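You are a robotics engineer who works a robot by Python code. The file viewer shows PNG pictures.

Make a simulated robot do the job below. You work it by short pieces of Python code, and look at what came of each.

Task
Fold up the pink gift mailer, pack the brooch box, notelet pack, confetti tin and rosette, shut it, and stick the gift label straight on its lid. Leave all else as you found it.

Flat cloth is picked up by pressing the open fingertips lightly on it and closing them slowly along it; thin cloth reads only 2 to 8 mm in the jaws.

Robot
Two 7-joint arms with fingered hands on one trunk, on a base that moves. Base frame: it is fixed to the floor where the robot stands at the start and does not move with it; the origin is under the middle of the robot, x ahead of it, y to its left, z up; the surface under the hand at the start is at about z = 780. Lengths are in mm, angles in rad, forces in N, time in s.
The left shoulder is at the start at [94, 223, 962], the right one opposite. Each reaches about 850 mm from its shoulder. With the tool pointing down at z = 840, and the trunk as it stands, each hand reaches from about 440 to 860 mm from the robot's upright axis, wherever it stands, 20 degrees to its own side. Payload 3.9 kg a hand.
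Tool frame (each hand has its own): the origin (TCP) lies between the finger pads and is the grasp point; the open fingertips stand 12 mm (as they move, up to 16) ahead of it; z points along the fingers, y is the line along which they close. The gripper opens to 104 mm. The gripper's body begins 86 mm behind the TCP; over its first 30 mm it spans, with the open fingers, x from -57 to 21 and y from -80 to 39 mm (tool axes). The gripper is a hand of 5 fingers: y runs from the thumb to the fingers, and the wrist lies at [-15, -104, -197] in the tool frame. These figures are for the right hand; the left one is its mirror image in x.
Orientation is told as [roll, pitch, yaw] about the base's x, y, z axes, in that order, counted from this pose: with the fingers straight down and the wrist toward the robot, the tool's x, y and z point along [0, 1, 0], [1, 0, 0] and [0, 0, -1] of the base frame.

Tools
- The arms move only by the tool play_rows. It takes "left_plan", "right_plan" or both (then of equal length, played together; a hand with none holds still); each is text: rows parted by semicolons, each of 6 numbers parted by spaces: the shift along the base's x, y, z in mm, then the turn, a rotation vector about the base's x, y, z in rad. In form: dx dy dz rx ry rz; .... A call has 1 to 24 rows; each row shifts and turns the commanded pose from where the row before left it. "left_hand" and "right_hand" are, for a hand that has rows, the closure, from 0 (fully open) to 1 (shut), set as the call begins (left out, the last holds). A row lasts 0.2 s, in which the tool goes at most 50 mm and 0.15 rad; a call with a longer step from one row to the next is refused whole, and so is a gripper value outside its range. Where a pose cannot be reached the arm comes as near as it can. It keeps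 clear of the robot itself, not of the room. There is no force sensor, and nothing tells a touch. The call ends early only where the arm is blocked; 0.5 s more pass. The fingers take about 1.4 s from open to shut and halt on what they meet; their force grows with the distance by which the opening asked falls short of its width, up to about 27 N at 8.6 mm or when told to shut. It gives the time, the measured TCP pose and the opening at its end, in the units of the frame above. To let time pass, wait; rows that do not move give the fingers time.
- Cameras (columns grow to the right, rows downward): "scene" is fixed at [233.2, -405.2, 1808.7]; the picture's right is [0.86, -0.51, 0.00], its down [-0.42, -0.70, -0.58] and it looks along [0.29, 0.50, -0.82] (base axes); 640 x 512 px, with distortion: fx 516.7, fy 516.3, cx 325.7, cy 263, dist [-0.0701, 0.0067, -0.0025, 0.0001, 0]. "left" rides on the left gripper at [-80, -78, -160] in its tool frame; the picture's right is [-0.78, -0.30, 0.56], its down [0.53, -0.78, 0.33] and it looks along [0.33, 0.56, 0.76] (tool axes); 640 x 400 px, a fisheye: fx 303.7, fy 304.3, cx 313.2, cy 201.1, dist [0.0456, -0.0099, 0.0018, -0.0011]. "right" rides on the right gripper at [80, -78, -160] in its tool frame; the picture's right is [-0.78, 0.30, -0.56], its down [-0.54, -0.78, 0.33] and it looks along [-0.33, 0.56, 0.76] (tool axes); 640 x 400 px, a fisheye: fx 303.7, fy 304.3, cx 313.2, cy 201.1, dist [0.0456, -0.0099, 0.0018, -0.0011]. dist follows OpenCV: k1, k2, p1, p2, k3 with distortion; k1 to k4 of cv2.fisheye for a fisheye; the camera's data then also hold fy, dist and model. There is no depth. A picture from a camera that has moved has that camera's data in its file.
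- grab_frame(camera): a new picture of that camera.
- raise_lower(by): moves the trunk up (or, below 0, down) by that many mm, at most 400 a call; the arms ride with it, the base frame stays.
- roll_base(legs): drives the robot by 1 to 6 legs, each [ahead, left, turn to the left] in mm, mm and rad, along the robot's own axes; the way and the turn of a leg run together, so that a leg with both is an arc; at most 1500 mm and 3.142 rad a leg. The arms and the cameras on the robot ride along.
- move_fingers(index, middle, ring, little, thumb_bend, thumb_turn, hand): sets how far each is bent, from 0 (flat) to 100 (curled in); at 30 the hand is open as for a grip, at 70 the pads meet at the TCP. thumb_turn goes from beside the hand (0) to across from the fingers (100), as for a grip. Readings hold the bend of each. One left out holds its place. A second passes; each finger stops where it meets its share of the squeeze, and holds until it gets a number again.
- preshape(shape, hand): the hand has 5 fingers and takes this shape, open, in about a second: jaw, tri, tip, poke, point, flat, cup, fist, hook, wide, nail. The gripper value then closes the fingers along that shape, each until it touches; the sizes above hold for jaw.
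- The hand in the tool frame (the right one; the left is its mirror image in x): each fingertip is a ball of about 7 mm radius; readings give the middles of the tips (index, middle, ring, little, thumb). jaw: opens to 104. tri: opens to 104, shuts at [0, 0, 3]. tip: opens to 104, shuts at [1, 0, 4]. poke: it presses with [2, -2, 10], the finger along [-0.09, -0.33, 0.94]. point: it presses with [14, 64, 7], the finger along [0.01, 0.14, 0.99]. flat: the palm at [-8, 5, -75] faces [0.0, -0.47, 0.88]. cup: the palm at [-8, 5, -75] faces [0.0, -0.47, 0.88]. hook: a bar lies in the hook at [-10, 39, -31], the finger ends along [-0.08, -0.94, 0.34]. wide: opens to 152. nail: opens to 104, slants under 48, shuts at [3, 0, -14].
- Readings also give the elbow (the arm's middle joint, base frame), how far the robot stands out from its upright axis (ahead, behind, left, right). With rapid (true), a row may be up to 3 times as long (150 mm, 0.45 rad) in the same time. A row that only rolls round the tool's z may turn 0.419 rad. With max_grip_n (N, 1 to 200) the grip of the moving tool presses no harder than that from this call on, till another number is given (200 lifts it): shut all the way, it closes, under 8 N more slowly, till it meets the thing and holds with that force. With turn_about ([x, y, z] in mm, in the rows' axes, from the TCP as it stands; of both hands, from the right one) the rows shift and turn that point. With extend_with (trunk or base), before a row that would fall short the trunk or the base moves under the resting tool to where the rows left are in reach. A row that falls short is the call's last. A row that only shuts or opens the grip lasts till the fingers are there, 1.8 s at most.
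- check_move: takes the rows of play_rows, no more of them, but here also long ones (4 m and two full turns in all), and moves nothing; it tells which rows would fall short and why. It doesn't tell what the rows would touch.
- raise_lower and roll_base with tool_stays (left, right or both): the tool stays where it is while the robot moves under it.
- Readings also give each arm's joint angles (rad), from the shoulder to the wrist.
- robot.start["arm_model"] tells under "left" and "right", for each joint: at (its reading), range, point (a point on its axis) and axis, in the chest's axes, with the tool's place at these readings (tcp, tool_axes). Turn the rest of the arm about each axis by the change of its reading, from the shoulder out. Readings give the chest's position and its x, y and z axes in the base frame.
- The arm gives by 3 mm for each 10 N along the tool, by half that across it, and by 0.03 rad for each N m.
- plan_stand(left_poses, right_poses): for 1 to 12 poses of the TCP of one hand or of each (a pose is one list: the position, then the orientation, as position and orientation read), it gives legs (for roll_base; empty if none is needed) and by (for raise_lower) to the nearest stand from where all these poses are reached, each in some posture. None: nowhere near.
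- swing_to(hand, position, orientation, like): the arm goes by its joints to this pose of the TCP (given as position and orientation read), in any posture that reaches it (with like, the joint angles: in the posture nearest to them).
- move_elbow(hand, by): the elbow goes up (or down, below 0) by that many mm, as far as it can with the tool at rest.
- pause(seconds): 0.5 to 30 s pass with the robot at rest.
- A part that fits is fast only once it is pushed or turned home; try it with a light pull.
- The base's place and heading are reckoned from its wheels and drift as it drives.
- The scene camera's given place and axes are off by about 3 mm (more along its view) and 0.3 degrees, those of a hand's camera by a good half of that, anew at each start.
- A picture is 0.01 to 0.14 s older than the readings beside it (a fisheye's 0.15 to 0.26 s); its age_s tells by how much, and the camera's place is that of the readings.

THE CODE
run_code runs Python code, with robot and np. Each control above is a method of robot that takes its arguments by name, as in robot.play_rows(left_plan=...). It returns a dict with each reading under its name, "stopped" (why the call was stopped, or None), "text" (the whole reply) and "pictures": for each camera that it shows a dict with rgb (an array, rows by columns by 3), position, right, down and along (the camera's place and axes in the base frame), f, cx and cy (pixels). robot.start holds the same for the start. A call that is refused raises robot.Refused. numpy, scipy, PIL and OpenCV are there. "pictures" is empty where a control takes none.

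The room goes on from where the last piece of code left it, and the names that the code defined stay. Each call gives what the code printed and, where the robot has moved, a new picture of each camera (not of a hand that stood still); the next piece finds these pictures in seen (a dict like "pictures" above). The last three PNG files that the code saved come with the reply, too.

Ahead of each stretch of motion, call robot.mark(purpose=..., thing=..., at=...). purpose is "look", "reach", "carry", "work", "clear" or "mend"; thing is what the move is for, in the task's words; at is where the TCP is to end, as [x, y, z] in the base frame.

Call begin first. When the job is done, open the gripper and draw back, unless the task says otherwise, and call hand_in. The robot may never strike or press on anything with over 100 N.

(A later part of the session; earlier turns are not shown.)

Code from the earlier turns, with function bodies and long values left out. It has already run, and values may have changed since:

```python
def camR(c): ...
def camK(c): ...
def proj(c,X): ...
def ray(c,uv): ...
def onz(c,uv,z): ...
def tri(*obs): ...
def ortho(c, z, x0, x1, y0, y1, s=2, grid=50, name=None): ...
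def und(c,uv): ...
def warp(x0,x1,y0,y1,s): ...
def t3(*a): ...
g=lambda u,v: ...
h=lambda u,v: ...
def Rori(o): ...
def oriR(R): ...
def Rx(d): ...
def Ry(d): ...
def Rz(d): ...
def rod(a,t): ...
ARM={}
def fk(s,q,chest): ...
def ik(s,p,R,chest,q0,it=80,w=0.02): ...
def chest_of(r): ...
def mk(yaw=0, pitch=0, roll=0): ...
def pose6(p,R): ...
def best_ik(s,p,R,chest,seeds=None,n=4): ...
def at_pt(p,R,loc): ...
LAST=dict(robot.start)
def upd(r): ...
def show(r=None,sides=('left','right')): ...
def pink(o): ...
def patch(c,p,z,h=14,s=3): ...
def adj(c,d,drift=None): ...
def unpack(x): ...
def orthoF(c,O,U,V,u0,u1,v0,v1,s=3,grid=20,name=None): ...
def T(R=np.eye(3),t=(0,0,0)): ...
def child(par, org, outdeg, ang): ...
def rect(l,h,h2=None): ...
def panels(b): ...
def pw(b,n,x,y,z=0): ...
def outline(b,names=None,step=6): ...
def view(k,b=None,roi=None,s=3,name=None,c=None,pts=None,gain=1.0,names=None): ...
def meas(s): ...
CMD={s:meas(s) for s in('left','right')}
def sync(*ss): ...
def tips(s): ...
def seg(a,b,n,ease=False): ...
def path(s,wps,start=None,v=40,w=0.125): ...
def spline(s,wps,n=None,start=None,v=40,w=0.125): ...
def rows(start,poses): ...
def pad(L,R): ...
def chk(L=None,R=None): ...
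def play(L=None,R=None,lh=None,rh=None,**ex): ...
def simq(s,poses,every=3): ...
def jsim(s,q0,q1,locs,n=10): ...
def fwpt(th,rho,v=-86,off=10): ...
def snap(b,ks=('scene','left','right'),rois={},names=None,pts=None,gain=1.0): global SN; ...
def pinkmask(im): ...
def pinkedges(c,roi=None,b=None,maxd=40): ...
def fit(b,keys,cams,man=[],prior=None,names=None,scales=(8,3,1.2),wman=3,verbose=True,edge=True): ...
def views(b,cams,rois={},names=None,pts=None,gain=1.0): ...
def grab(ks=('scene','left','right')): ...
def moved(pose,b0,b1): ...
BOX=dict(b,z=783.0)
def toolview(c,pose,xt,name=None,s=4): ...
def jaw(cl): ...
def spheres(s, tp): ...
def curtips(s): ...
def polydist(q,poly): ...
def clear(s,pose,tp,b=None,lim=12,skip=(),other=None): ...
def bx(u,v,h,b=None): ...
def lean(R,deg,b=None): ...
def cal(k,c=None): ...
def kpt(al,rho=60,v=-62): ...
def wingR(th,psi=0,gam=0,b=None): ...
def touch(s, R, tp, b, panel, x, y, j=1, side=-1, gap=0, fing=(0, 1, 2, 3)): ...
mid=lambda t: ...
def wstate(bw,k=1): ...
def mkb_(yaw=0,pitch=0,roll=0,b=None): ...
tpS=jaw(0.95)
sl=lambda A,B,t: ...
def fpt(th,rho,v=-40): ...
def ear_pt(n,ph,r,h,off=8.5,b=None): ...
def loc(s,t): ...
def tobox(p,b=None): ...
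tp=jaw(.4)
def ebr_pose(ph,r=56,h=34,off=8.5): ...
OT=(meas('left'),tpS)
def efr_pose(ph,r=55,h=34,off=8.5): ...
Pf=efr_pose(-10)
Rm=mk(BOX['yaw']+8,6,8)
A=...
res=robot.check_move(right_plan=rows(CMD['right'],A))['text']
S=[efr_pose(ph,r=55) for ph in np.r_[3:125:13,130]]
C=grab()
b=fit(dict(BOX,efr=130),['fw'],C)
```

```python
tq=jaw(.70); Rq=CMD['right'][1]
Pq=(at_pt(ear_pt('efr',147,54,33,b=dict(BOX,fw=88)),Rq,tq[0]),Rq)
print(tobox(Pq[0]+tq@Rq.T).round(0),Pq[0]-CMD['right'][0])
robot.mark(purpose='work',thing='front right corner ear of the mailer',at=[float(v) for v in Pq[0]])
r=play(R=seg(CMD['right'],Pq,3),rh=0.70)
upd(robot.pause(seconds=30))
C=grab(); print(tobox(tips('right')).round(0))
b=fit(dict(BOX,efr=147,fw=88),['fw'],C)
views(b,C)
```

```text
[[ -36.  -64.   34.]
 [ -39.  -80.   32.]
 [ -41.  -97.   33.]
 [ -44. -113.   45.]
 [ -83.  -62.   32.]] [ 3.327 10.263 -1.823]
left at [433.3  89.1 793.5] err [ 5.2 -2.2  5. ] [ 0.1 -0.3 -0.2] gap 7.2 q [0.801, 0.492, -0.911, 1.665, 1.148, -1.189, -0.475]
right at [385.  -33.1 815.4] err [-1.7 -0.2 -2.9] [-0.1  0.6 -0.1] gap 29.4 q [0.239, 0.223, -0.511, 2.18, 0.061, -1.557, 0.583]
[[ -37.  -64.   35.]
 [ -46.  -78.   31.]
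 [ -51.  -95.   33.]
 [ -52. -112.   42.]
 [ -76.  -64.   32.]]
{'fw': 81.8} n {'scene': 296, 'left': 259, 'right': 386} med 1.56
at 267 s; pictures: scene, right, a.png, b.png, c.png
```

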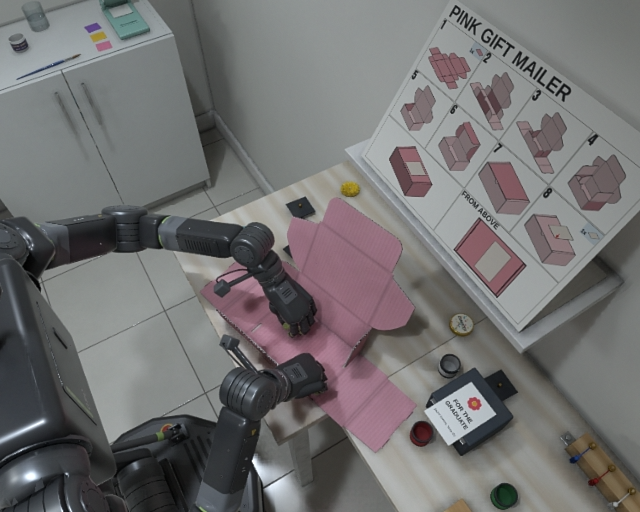

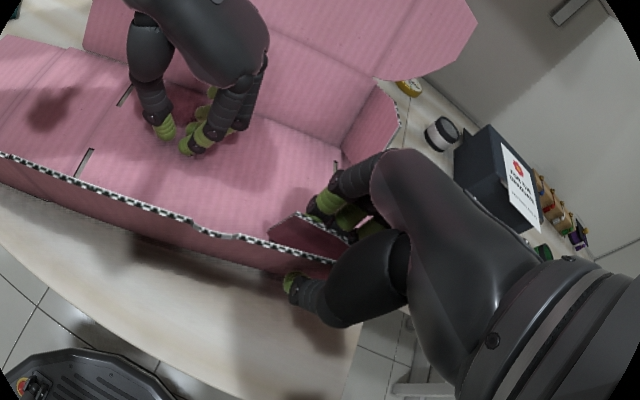

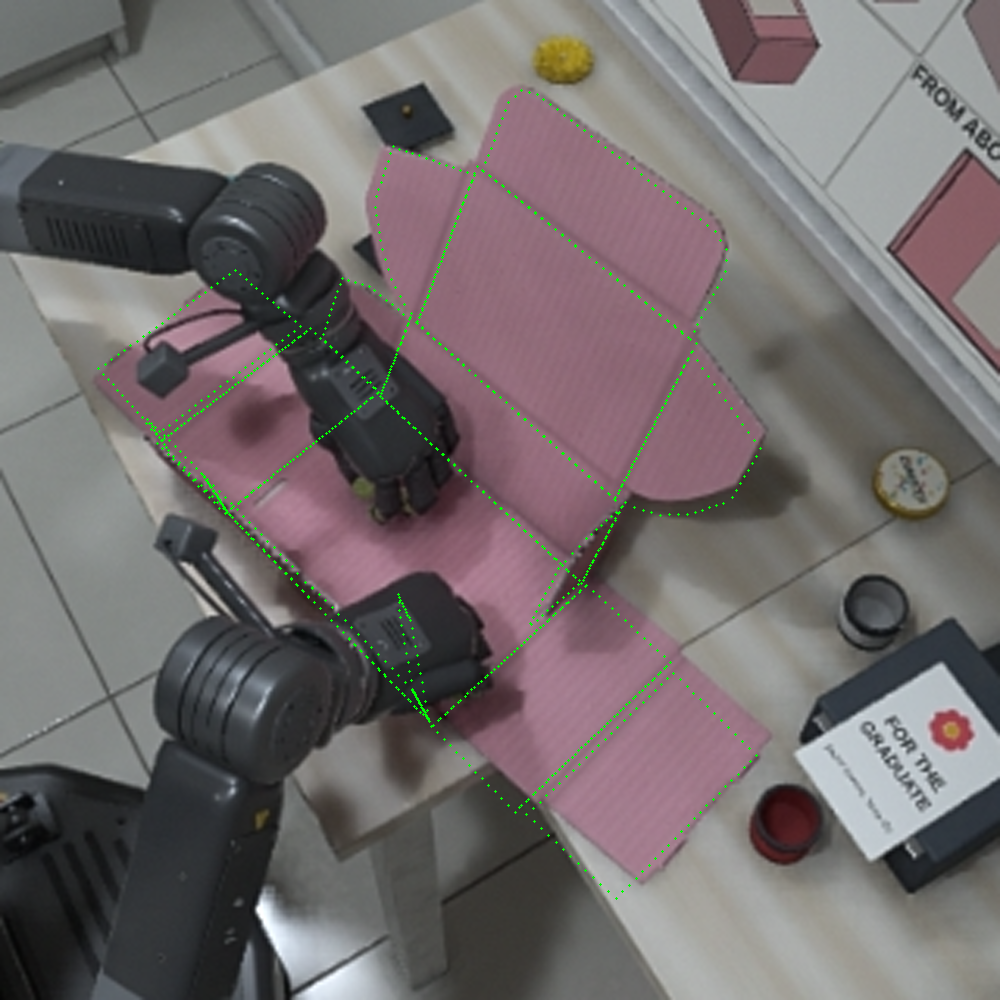

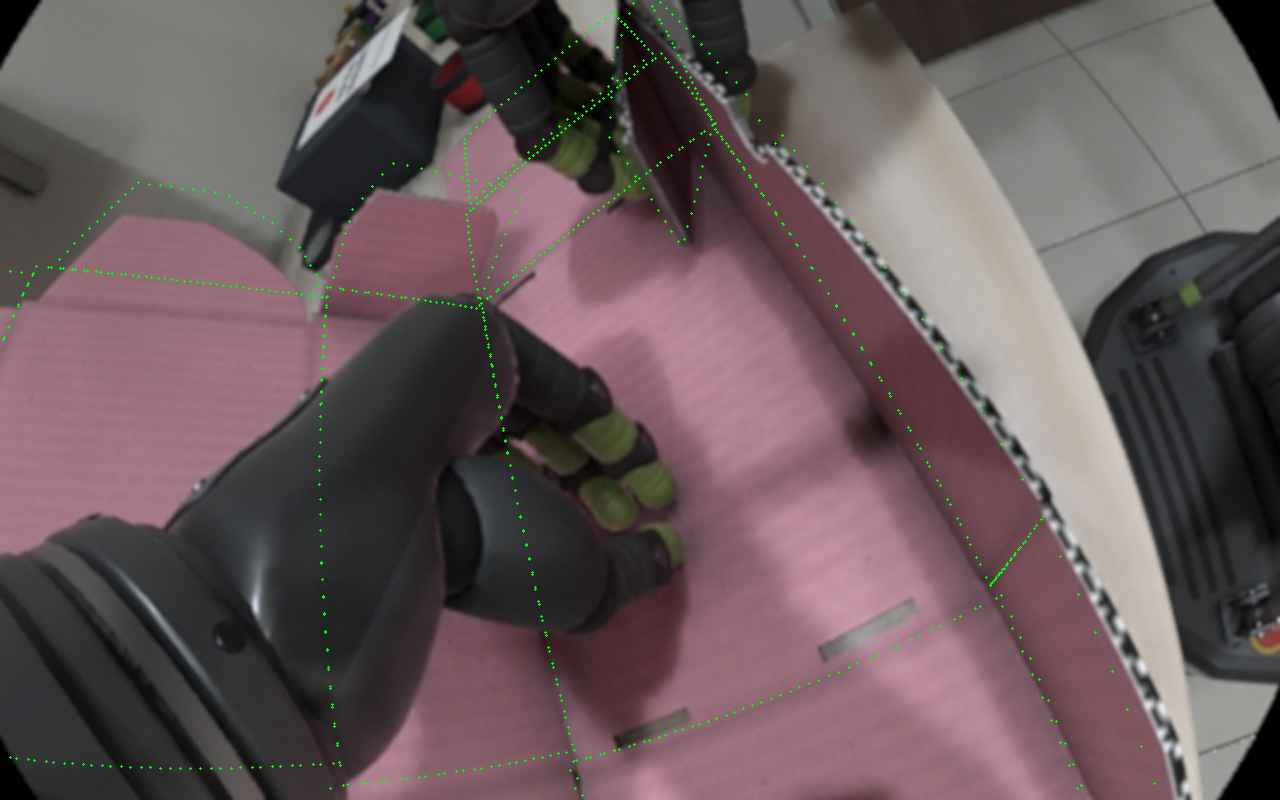

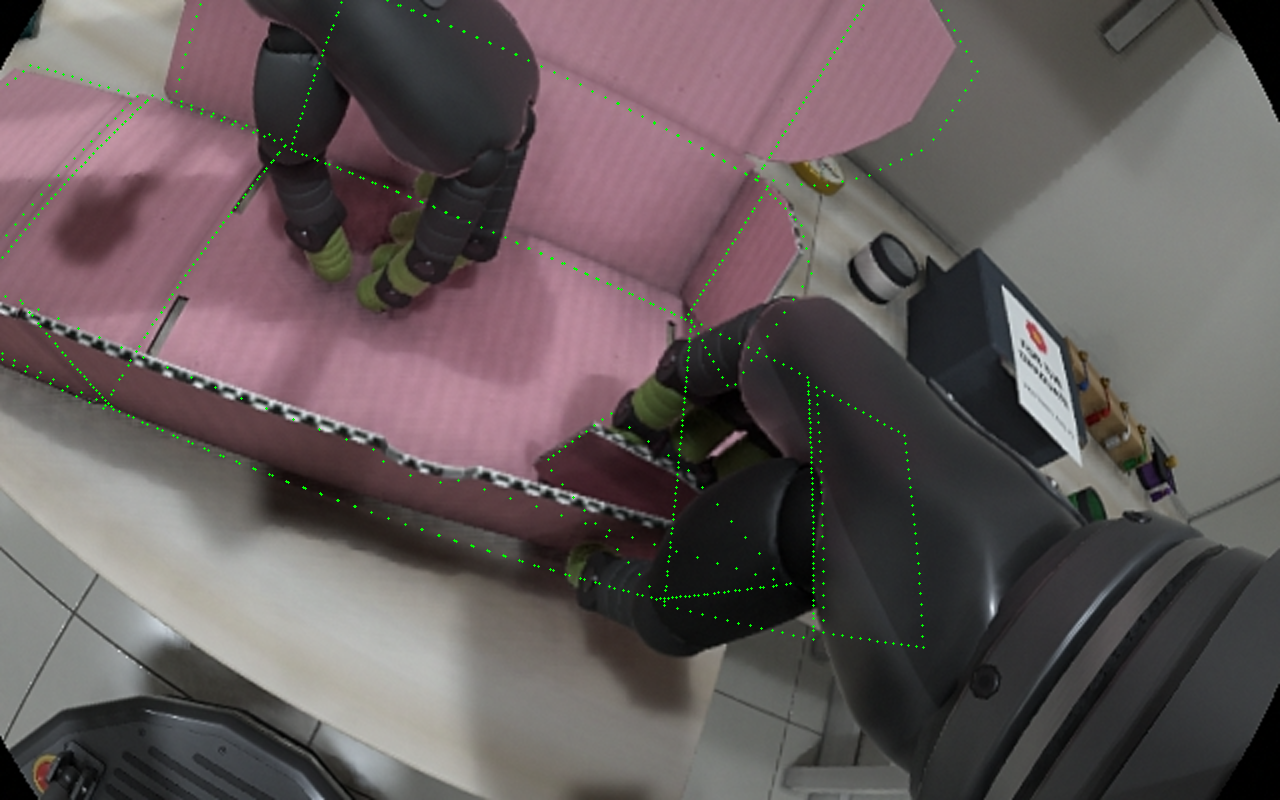

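```python
b=fit(dict(BOX,efr=152,fw=80,yaw=16.5,x=431,y=46),['x','y','yaw','fw','bw'],C)
print(LAST['right_bend'],LAST['right_fingertips'])
views(b,C)
```

```text
{'x': 437.3, 'y': 45.7, 'yaw': 16.5, 'fw': 80.7, 'bw': 64.7} n {'scene': 375, 'left': 508, 'right': 578} med 0.92
[59.0, 64.0, 66.0, 65.0, 62.0, 100.0] [[5.9, 21.4, 2.2], [-10.3, 14.9, 3.3], [-27.2, 12.6, -0.8], [-42.8, 14.8, -12.3], [-0.2, -16.9, 2.0]]
at 267 s; pictures: a.png, b.png, c.png
```

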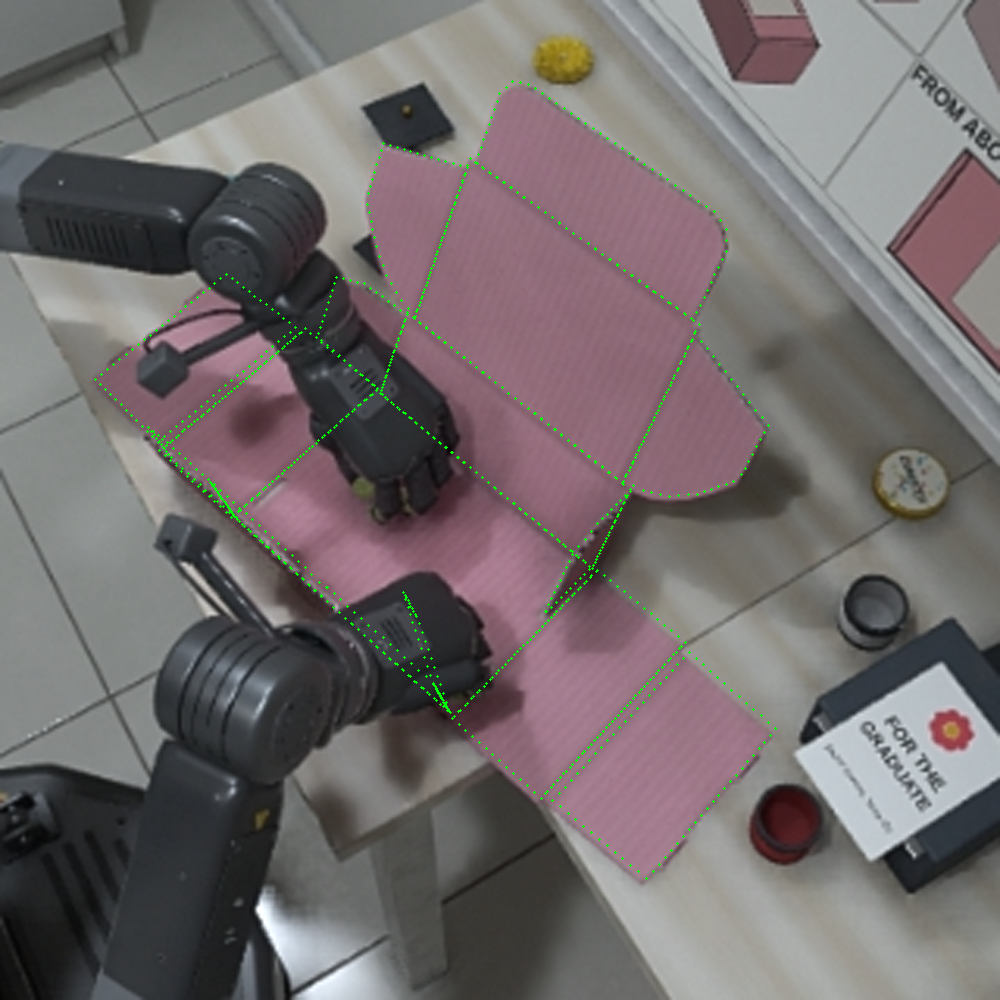

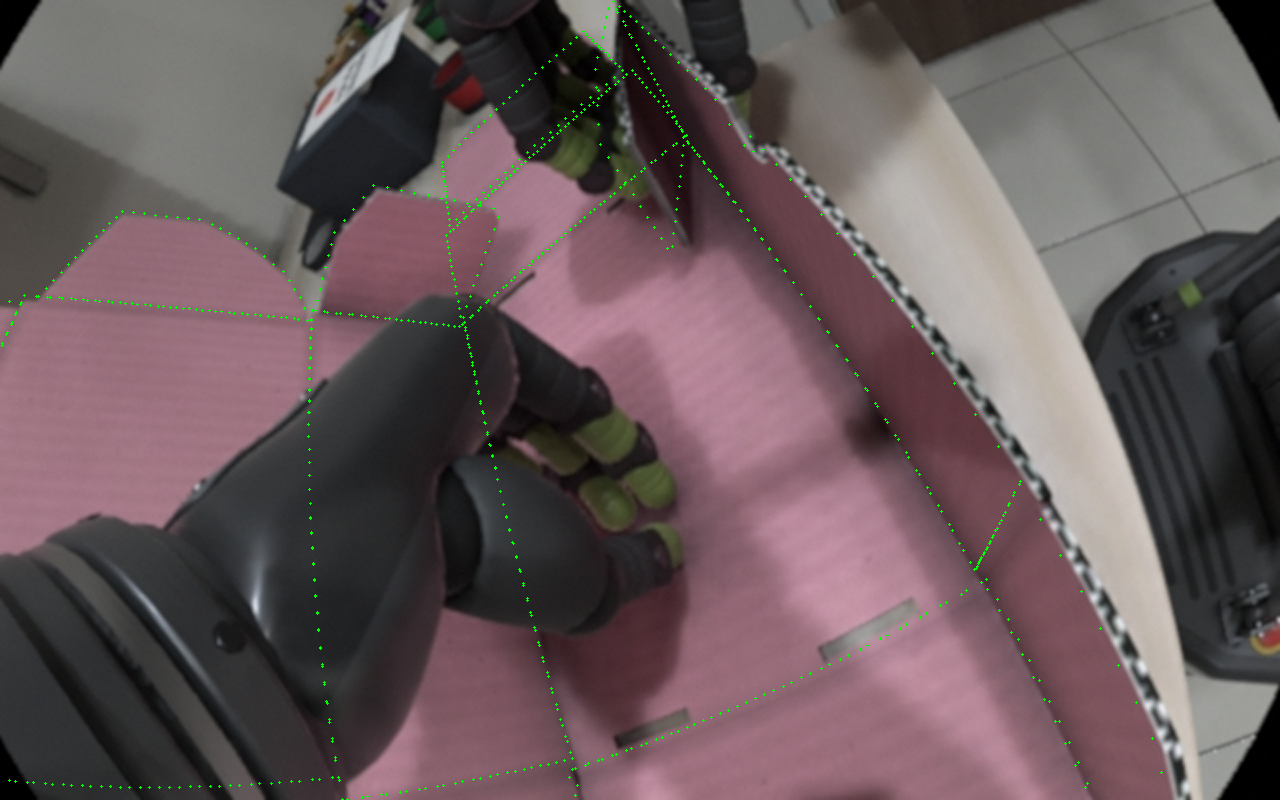

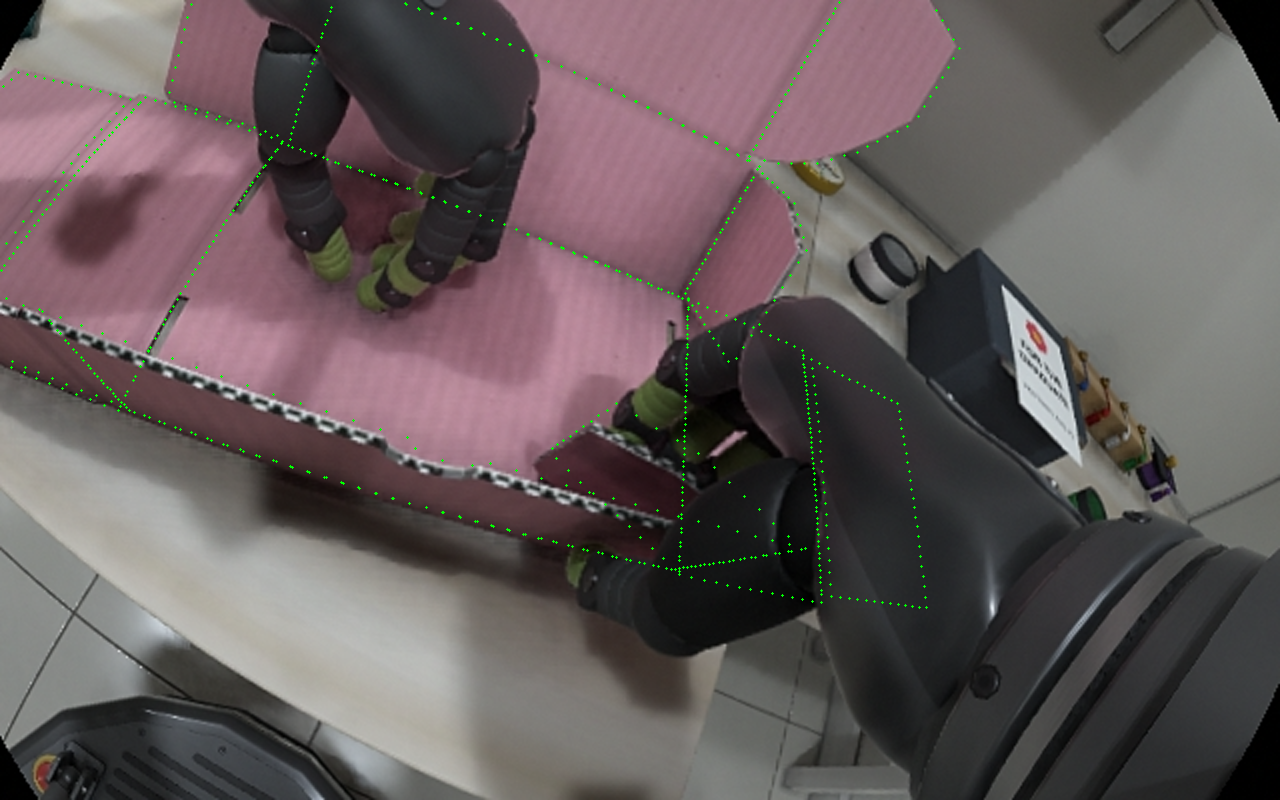

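```python
BOX.update(x=437,y=45.7,yaw=16.5,fw=80.7,bw=64.6,efr=157)
NB=dict(BOX,x=386,y=46,yaw=15.5,fw=90)
def Tp(P): return T(P[1],P[0])
def carry(P,b0,b1,n):
    M=panels(b1)[n][0]@np.linalg.inv(panels(b0)[n][0])@Tp(P); return M[:3,3].copy(),M[:3,:3].copy()
def mix(b0,b1,t): return {k:b0[k]+(b1[k]-b0[k])*t for k in b0}
Rr=[CMD['right']]*2+[carry(CMD['right'],BOX,mix(BOX,NB,t),'fw') for t in (.08,.22,.4,.6,.78,.92,1)]
RHo=mk(NB['yaw']-90)
pl=bx(14,58,0,NB); pl[2]=800
L0=(np.r_[CMD['left'][0][:2],800],CMD['left'][1])
Ll=seg(CMD['left'],L0,2)+seg(L0,(pl,RHo),7,ease=True)
print(Rr[-1][0],oriR(Rr[-1][1]))
res=robot.check_move(left_plan=rows(CMD['left'],Ll),right_plan=rows(CMD['right'],Rr))['text']; print(res[:200])
if 'fall short' not in res:
    robot.mark(purpose='mend',thing='pink gift mailer, drawn to the table edge so its side panels overhang',at=[float(v) for v in Rr[-1][0]])
    r=play(L=Ll,R=Rr)
    C=grab(); b=fit(dict(NB,fw=87),['x','y','yaw','fw','bw'],C); views(b,C,{'scene':(140,170,490,490)})
```

```text
[339.941 -30.184 817.7  ] [0.104 0.103 0.049]
every row is in reach
left fingertips at the last pose, as now bent (base frame): [[382.0, 94.0, 798.0], [398.0, 100.0, 798.0], [414.0, 102.0, 802.0], [430.0, 104.0, 814.0], [382.0, 115.0, 799.0]]
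rig
left at [384.7 105.9 802.2] err [0.7 0.3 2.2] [ 0.3 -0.1  0.1] gap 6.5 q [0.724, 0.599, -0.901, 1.874, 1.122, -1.203, -0.374]
right at [339.5 -30.6 818.8] err [-0.4 -0.4  1.1] [-0.1  0.3 -0.2] gap 22.3 q [0.265, 0.222, -0.576, 2.248, 0.089, -1.794, 0.66]
{'x': 399.5, 'y': 39.3, 'yaw': 6.8, 'fw': 81.7, 'bw': 63.5} n {'scene': 350, 'left': 476, 'right': 385} med 0.77
at 270 s; pictures: scene, right, left, a.png, b.png, c.png
```

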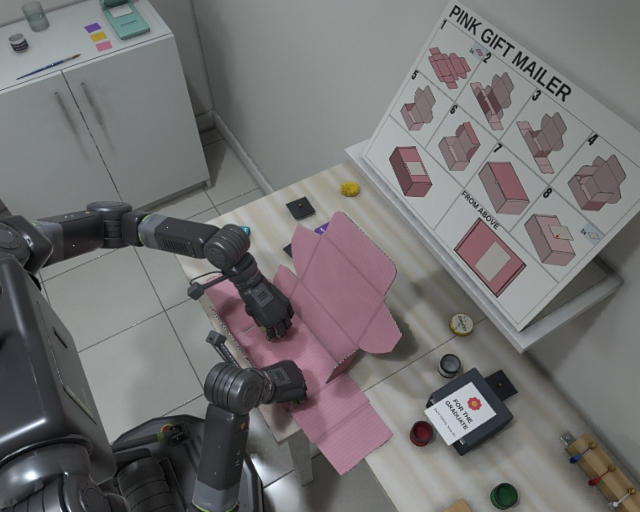

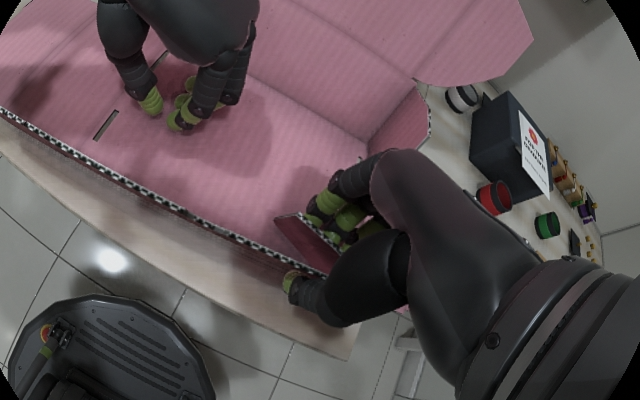

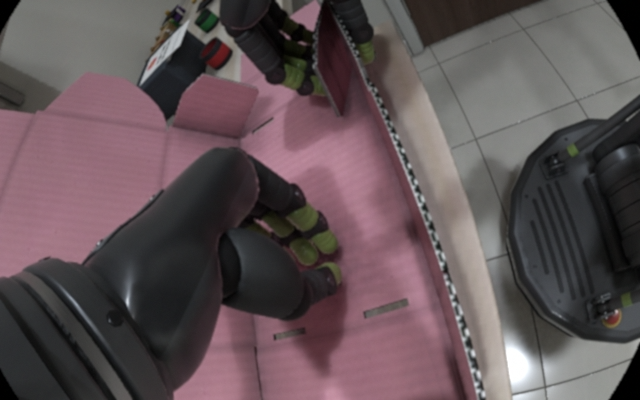

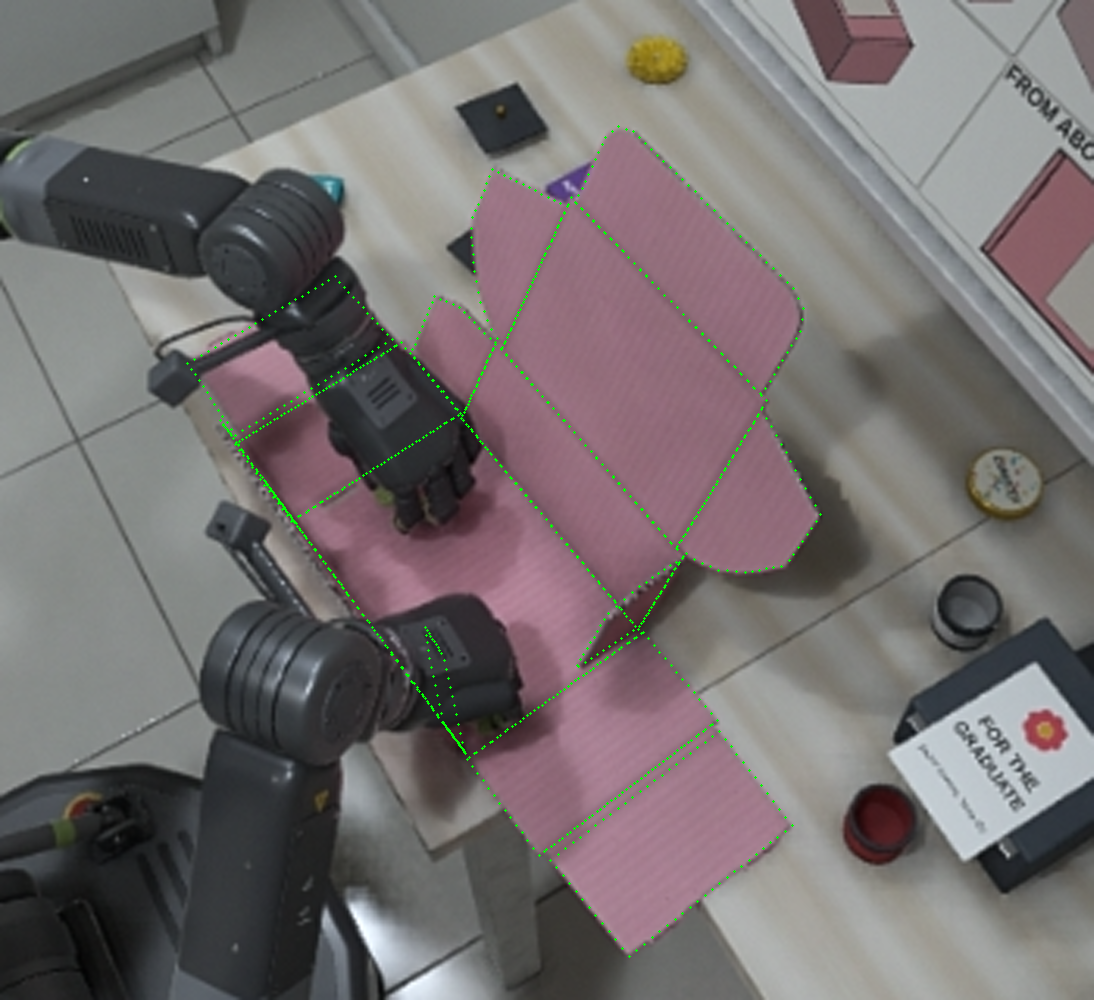

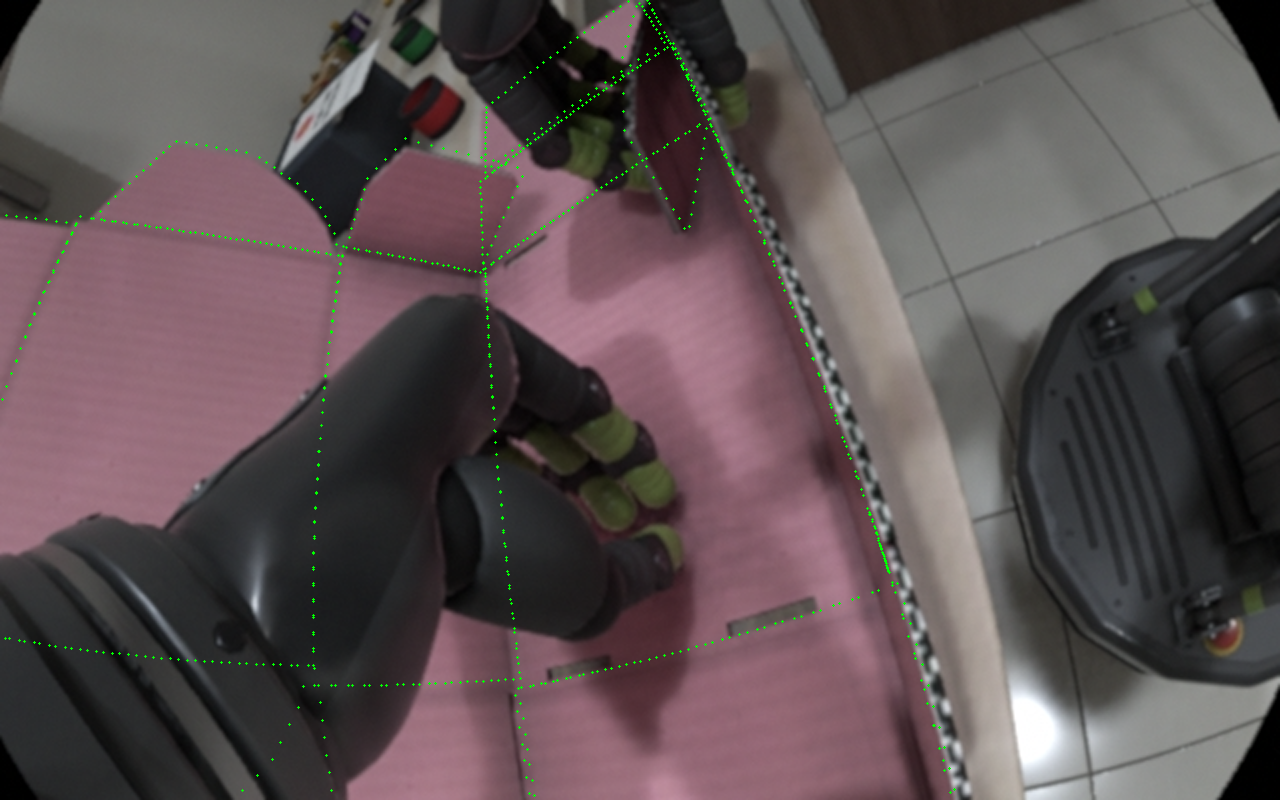

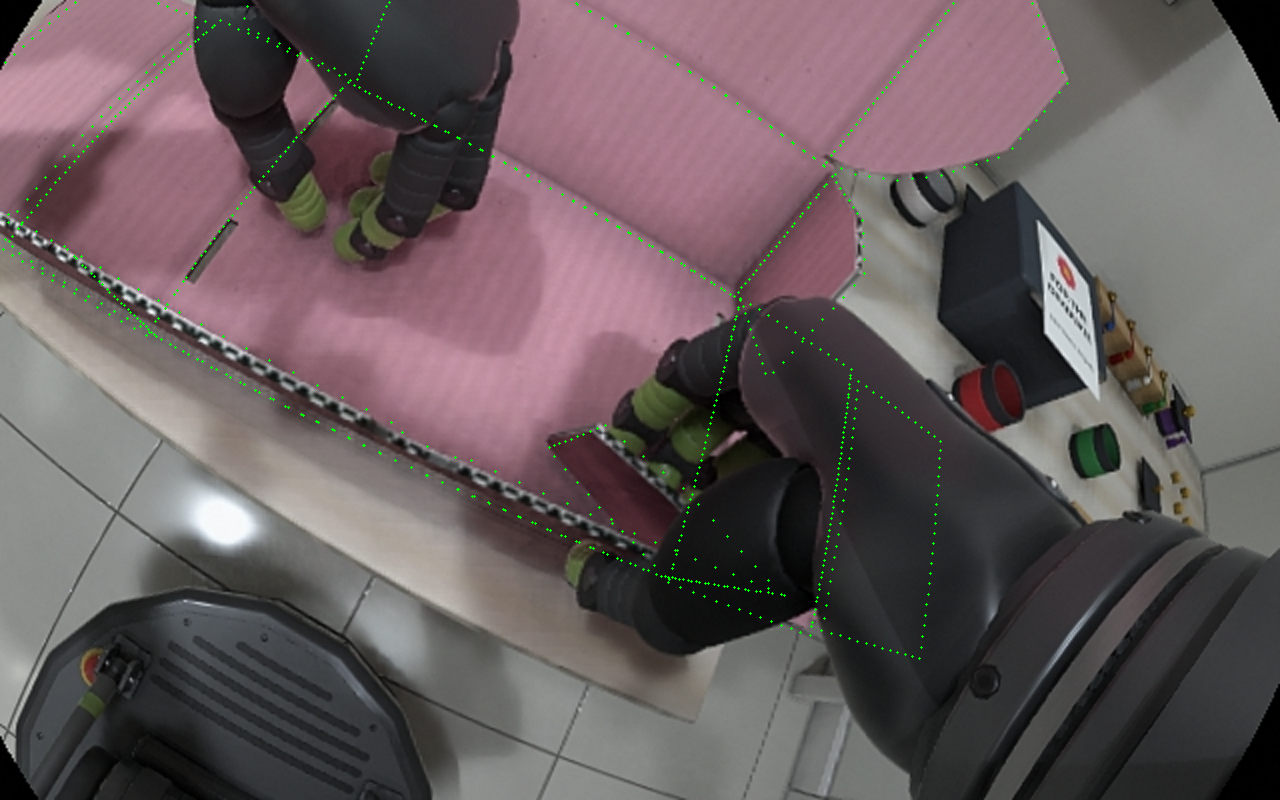

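```python
BOX.update(x=399.5,y=39.3,yaw=6.8,fw=81.7,bw=64,efr=157)
pl=bx(6,55,0); pl[2]=788.5
Ll=path('left',[(pl+[0,0,10],RHo),(pl,RHo,2)])
robot.mark(purpose='work',thing='base of the pink gift mailer, held down',at=[float(v) for v in pl])
Rr=[CMD['right']]*3+[carry(CMD['right'],BOX,dict(BOX,fw=f),'fw') for f in (85,89,92)]
print(Rr[-1][0]-CMD['right'][0])
r=play(L=Ll,R=Rr)
C=grab(); b=fit(dict(BOX,fw=87),['x','y','yaw','fw','bw'],C); views(b,C,{'scene':(140,170,490,490)})
```

```text
[ 6.183  0.737 -1.306]
left at [399.2  93.1 794.9] err [ 0.3 -1.5  6.4] [ 0.3 -0.2  0.1] gap 5.8 q [0.747, 0.548, -0.913, 1.796, 1.115, -1.192, -0.401]
right at [344.8 -30.1 816.7] err [-1.3 -0.7  0.3] [-0.1  0.3 -0.2] gap 22.3 q [0.405, 0.209, -0.571, 2.119, 0.264, -1.937, 0.703]
{'x': 403.9, 'y': 38.2, 'yaw': 7.0, 'fw': 86.6, 'bw': 65.0} n {'scene': 334, 'left': 658, 'right': 449} med 0.91
at 272 s; pictures: scene, right, left, a.png, b.png, c.png
```

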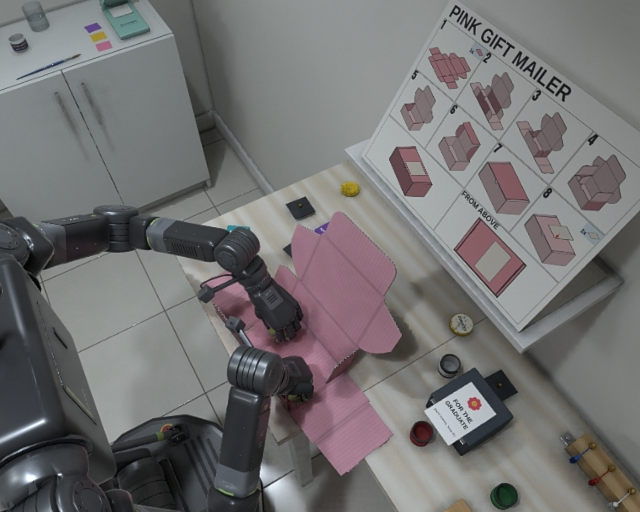

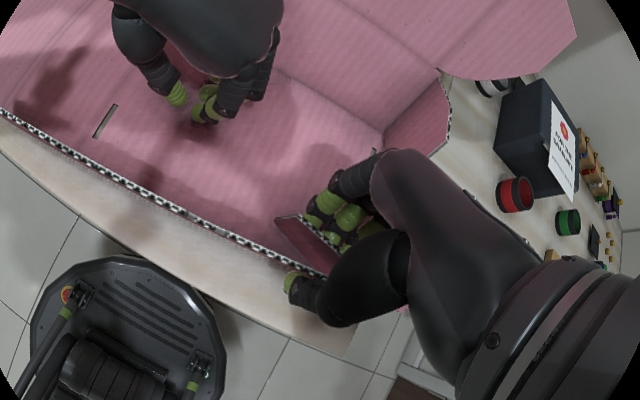

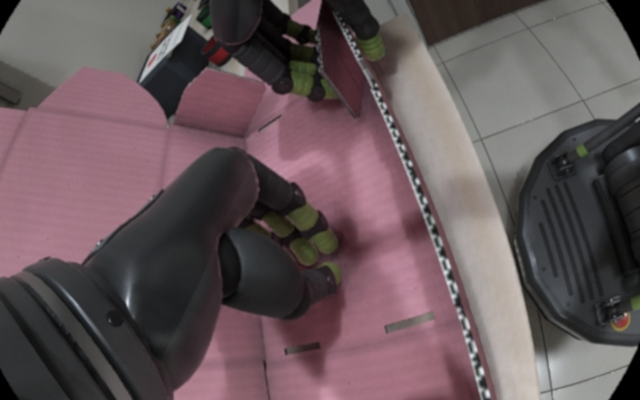

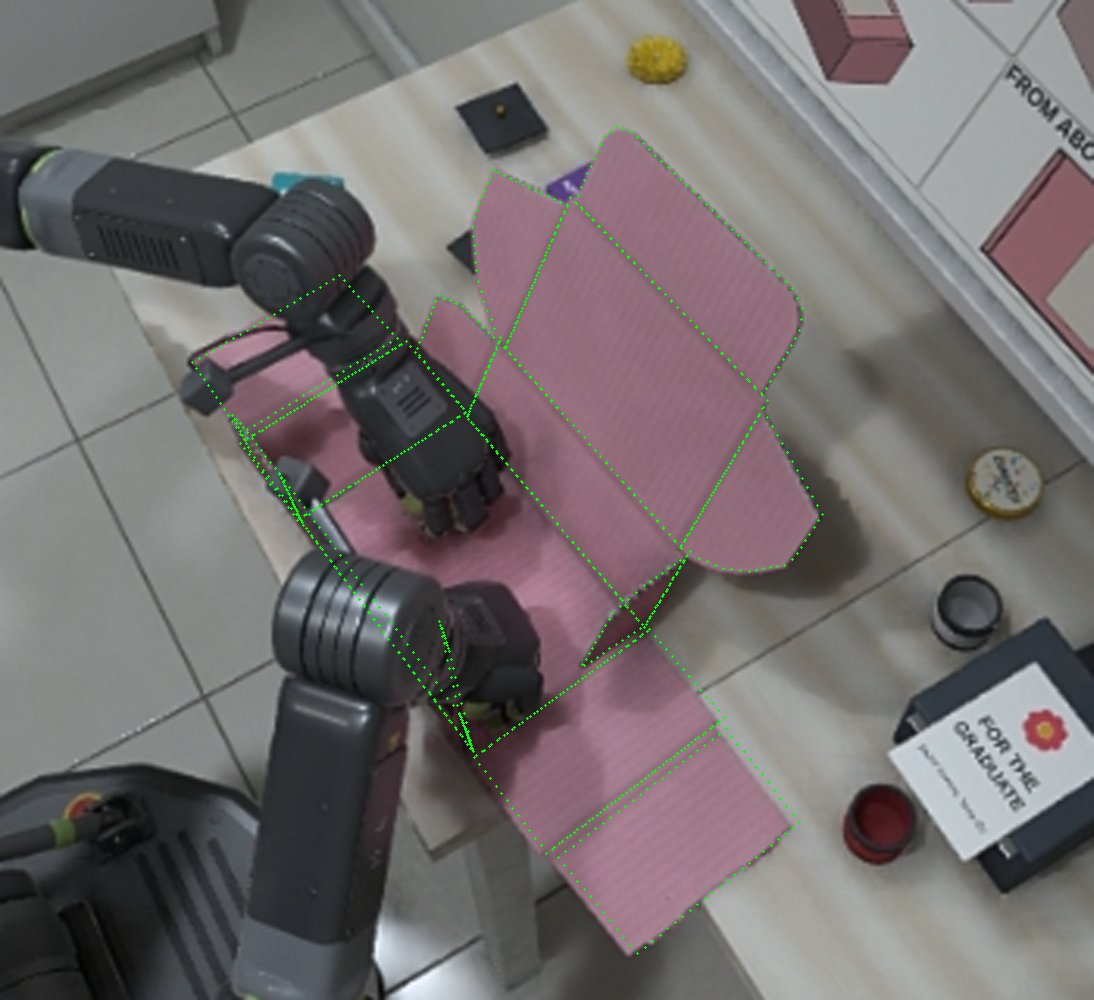

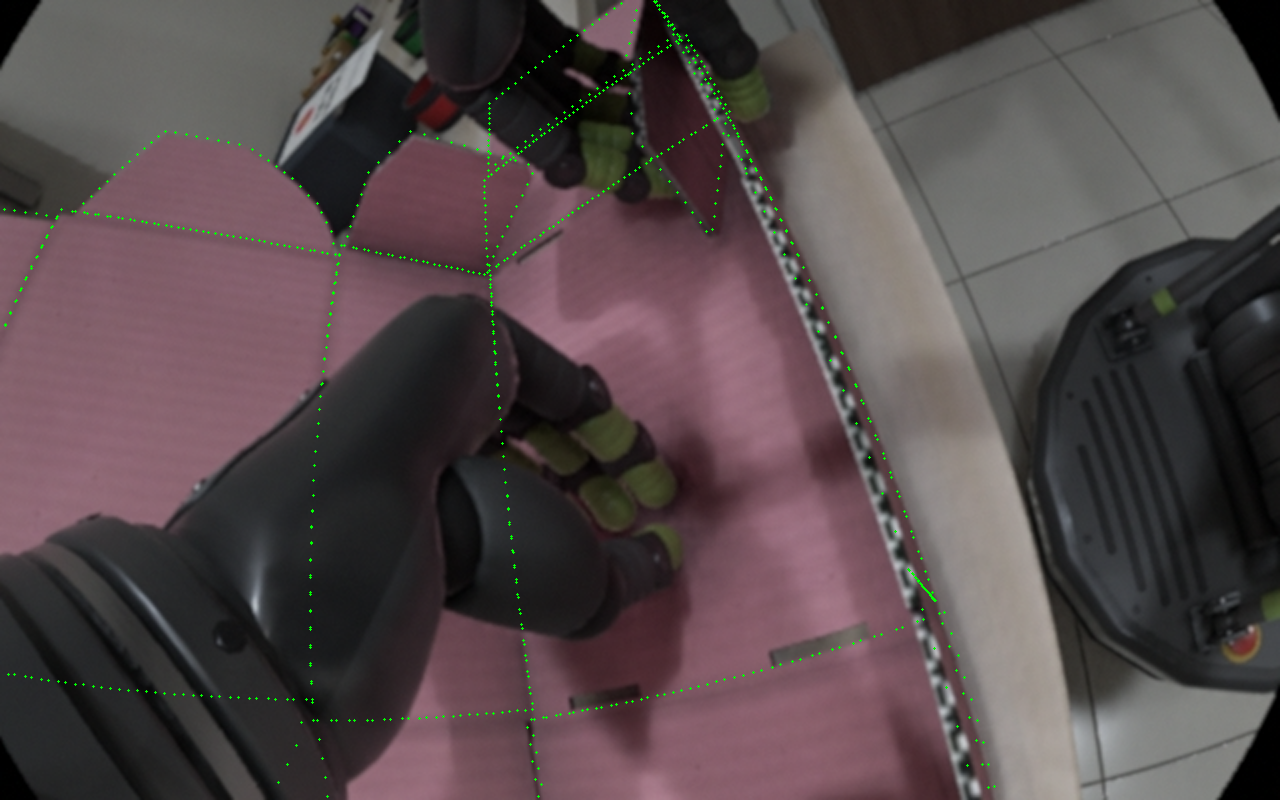

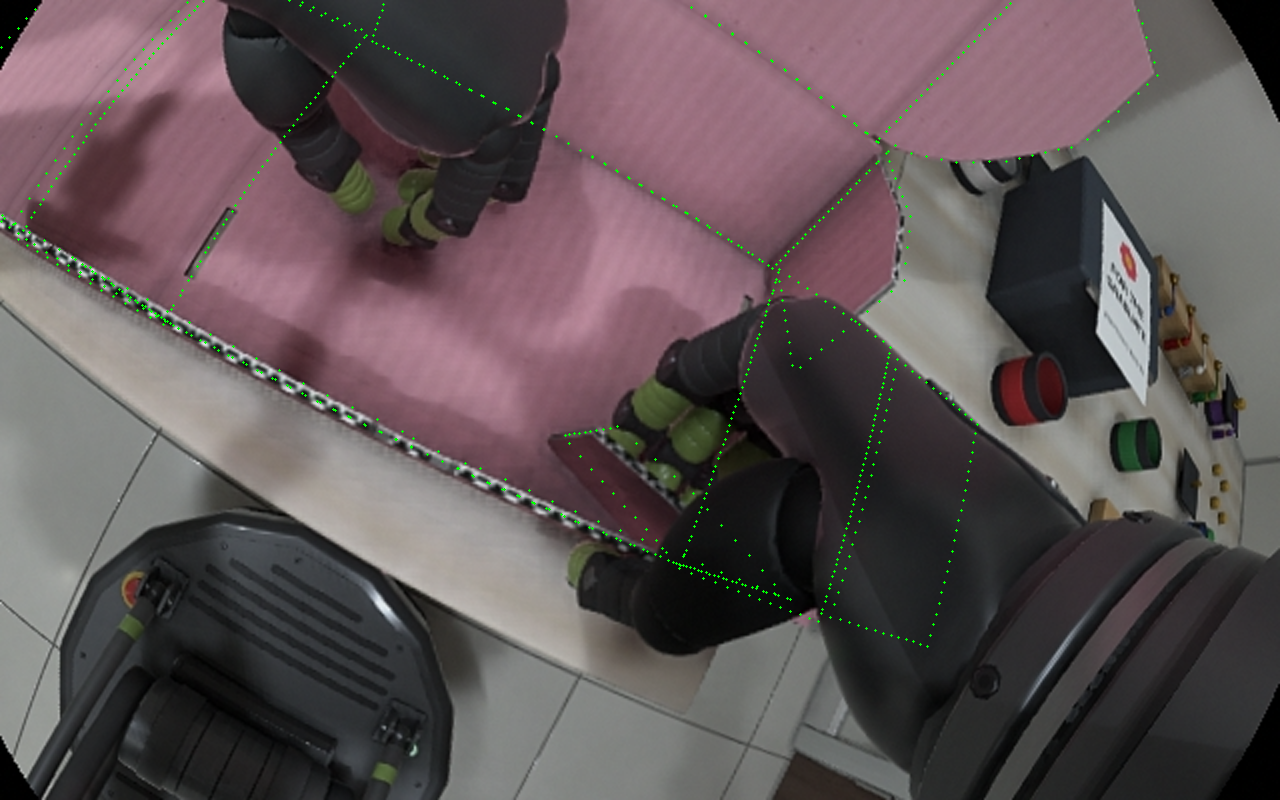

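```python
upd(robot.pause(seconds=12))
BOX.update(x=400,y=39,yaw=6.9,fw=88,bw=64,efr=93)
print(ARM['right']['rg'].round(2).T)
OT=(meas('left'),tpS)
def side_pt(sg,al=None,rad=None,be=None,r=50,u=-45,b=None):
    # sg=-1 right, +1 left ; returns fingertip centre
    if be is None: v=108+rad*np.cos(np.radians(al)); h=rad*np.sin(np.radians(al))
    else:
        s_,c_=np.sin(np.radians(be)),np.cos(np.radians(be)); hb=np.radians(be/2)
        v=108-6.5*np.sin(hb)-r*s_+8.5*c_; h=78.5+6.5*np.cos(hb)+r*c_+8.5*s_
    return bx(u,sg*v,h,b)
def sp(pt,yaw,pit,cl,roll=0,s='right'):
    R=mk(yaw,pit,roll); return at_pt(pt,R,loc(s,jaw(cl)[0])),R
for yaw0,pit0 in [(45,50),(60,50),(70,55),(45,60),(30,55)]:
    P=sp(side_pt(-1,-5,148,u=-50),yaw0,pit0,0)
    q,e,ea,pts=ik('right',P[0],P[1],chest_of(LAST),np.array([-0.2,0.5,-0.1,1.6,0.8,-1.0,0.2]))
    print(yaw0,pit0,P[0].round(0),q.round(2),round(e,1),round(ea,1),pts[3].round(0),pts[5].round(0),clear('right',P,jaw(0),BOX))
for nm,P in [('a100',sp(side_pt(-1,100,128),90,40,.45)),('H',sp(side_pt(-1,be=95),97,26,.45)),('end',sp(side_pt(-1,be=180),97,0,.9))]:
    q,e,ea,pts=ik('right',P[0],P[1],chest_of(LAST),np.array([0.5,0.8,-0.8,1.6,1.1,-1.2,0.2]))
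    print(nm,P[0].round(0),q.round(2),round(e,1),round(ea,1),pts[3].round(0),pts[5].round(0))
```

```text
[[-1.15 -0.4  -2.57  0.03 -2.86 -2.01 -3.  ]
 [ 2.97  2.57  2.57  2.51  2.86  2.01  3.  ]]
45 50 [ 357. -253.  726.] [-0.21  0.45  0.26  1.44  2.16 -1.08 -1.83] 0.0 0.0 [ -60. -326.  866.] [ 213. -418.  773.] ir:i -8,m -5,iT 3,mT 4; table2:rT 11,lT 12
60 50 [ 366. -258.  726.] [-0.    0.62  0.04  1.19  2.27 -1.31 -1.91] 0.0 0.0 [   3. -370.  888.] [ 270. -455.  773.] ir:i -8,m -7,iT 3,rT 3; table2:lT 1,l 4,rT 5,r 7
70 55 [ 374. -257.  723.] [ 0.24  0.59 -0.04  0.86  2.24 -1.61 -1.99] 0.0 0.0 [  67. -359.  889.] [ 313. -470.  751.] ir:i -9,m -7,r 1,rT 1; table2:lT -6,l -3,rT 2,r 4
45 60 [ 363. -248.  720.] [-0.14  0.43  0.19  1.25  2.37 -1.2  -2.05] 0.0 0.0 [ -40. -319.  860.] [ 215. -416.  728.] ir:i -8,m -3,iT 3,mT 3; table2:rT 11
30 55 [ 353. -244.  723.] [-0.27  0.9  -0.45  1.55  0.46  0.72  0.22] 0.0 0.0 [ -52. -430.  949.] [ 168. -368.  751.] ir:i -9,m -4,iT 3,mT 4
a100 [372. -81. 888.] [ 0.46  0.79 -0.49  1.71  2.14 -1.18 -1.32] 0.0 0.0 [ 108. -404.  943.] [ 387. -288.  972.]
H [372. -51. 857.] [ 0.63  0.71 -0.66  1.7   1.88 -1.25 -1.18] 0.0 0.0 [ 150. -382.  947.] [ 409. -228.  988.]
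end [374. -70. 815.] [ 0.78  0.69 -0.86  1.78  1.48 -1.35 -0.9 ] 0.0 0.0 [ 181. -375.  966.] [ 402. -172. 1012.]
at 284 s; pictures: scene
```

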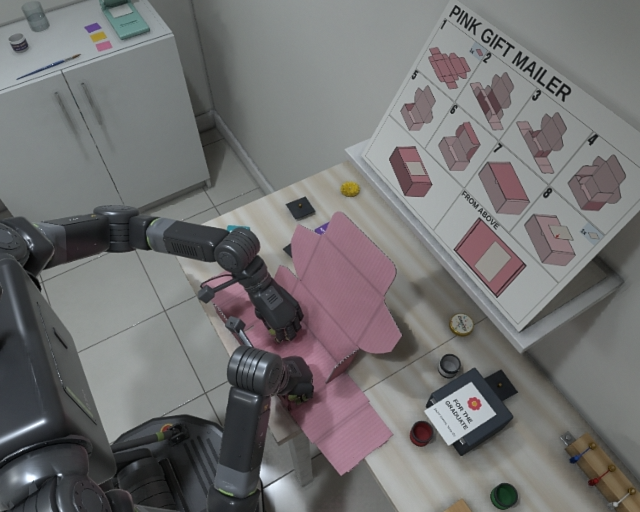

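```python
t0=jaw(0)
PS=sp(bx(-50,-243,-30),55,55,0)
W=[sp(bx(-18,-98,40),5,-9,0),sp(bx(-24,-138,44),17,0,0),sp(bx(-52,-208,42),40,20,0),sp(bx(-88,-276,8),53,45,0),sp(bx(-80,-278,-28),55,55,0),PS]
A=spline('right',W,v=40)
print(len(A),CMD['right'][0])
for P in A: print(P[0].round(0),tobox(P[0]+P[1]@t0[0]).round(0),clear('right',P,t0,BOX,other=OT))
simq('right',A,2)
print(robot.check_move(right_plan=rows(CMD['right'],A))['text'][:300])
def lift_pose(al,cl=0):
    rad=np.interp(al,[-12,20,60,100],[138,133,128,127]); u=np.interp(al,[0,100],[-50,-42])
    return sp(side_pt(-1,al,rad,u=u),np.interp(al,[0,50,100],[55,78,92]),np.interp(al,[10,50,100],[55,50,40]),cl)
for al in (-8,0,10,20,35,50,65,80,100):
    cl=0 if al<55 else .45; P=lift_pose(al,cl)
    print(al,P[0].round(0),clear('right',P,jaw(cl),dict(BOX,sr=min(90,max(0,al+4-7)),ir=20 if al<100 else 35),other=OT))
```

```text
15 [346.125 -29.447 816.393]
[338. -60. 833.] [-16. -88.  36.] efr:mT -7,m -6,i 5,iT 7
[337. -87. 834.] [ -19. -110.   42.] efr:i -4,iT -2
[ 338. -110.  831.] [ -22. -128.   43.] 
[ 338. -132.  828.] [ -26. -144.   45.] 
[ 338. -154.  825.] [ -31. -161.   45.] 
[ 337. -174.  820.] [ -37. -176.   46.] 
[ 335. -194.  815.] [ -44. -192.   45.] 
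[ 334. -213.  808.] [ -51. -206.   42.] 
[ 332. -233.  799.] [ -59. -225.   39.] 
[ 329. -255.  788.] [ -69. -246.   34.] 
[ 326. -274.  773.] [ -79. -265.   24.] 
[ 324. -284.  756.] [ -86. -275.   12.] 
[ 328. -283.  727.] [ -87. -278.  -12.] 
[ 341. -277.  707.] [ -76. -276.  -29.] 
[ 364. -241.  706.] [ -50. -243.  -30.] ir:m -3,i 2,r 7; table2:lT 6,rT 8,l 9,r 11
1 [ 0.33  0.41 -0.53  2.31  0.28 -1.82  0.59] 0.0 0.0 elb [  96. -299.  865.] wr [ 259. -114. 1042.]
3 [ 0.14  0.64 -0.36  2.37  0.45 -1.46  0.41] 0.0 0.0 elb [  39. -367.  889.] wr [ 239. -183. 1022.]
5 [-0.13  0.86 -0.14  2.32  0.71 -0.98  0.17] 0.0 0.0 elb [ -22. -425.  939.] wr [ 224. -258.  994.]
7 [-0.37  1.14 -0.06  2.17  1.18 -0.43 -0.28] 0.0 0.0 elb [ -41. -476. 1020.] wr [ 217. -329.  959.]
9 [-0.49  0.98  0.12  1.9   2.17 -0.57 -1.44] 0.0 0.0 elb [ -79. -452.  989.] wr [ 207. -404.  902.]
11 [-0.34  0.76  0.16  1.55  2.35 -1.03 -1.81] 0.0 0.0 elb [ -74. -405.  928.] wr [ 207. -460.  828.]
13 [-0.07  0.61  0.06  1.1   2.42 -1.35 -2.06] 0.1 0.0 elb [ -17. -366.  885.] wr [ 227. -467.  735.]
14 [-0.03  0.56  0.02  1.14  2.38 -1.27 -2.04] 0.0 0.0 elb [  -7. -352.  876.] wr [ 249. -431.  733.]
every row is in reach
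right fingertips at the last pose, as now bent (base frame): [[367.0, -226.0, 723.0], [379.0, -239.0, 716.0], [390.0, -251.0, 717.0], [398.0, -268.0, 725.0], [359.0, -248.0, 691.0]]
-8 [ 364. -242.  717.] table2:lT 6,rT 8,l 9,r 11
0 [ 364. -243.  736.] ir:m -2,i -1,iT 9,r 9; table2:rT 9,lT 12
10 [ 367. -240.  759.] ir:i -5,m -4,iT 1,r 6
20 [ 369. -234.  782.] ir:i -1,m -1,iT 1,mT 6
35 [ 372. -219.  813.] ir:iT 0,i 1,m 3,mT 6
50 [ 375. -197.  838.] ir:iT 0,i 2,mT 4,m 5
65 [ 377. -155.  875.] ir:iT -1,i 0,m 2,mT 3
80 [ 377. -124.  886.] ir:iT -1,i 1,mT 2,m 3
100 [376. -81. 887.] ir:iT -3,mT -3,i 1,m 1
at 284 s; pictures: scene
```

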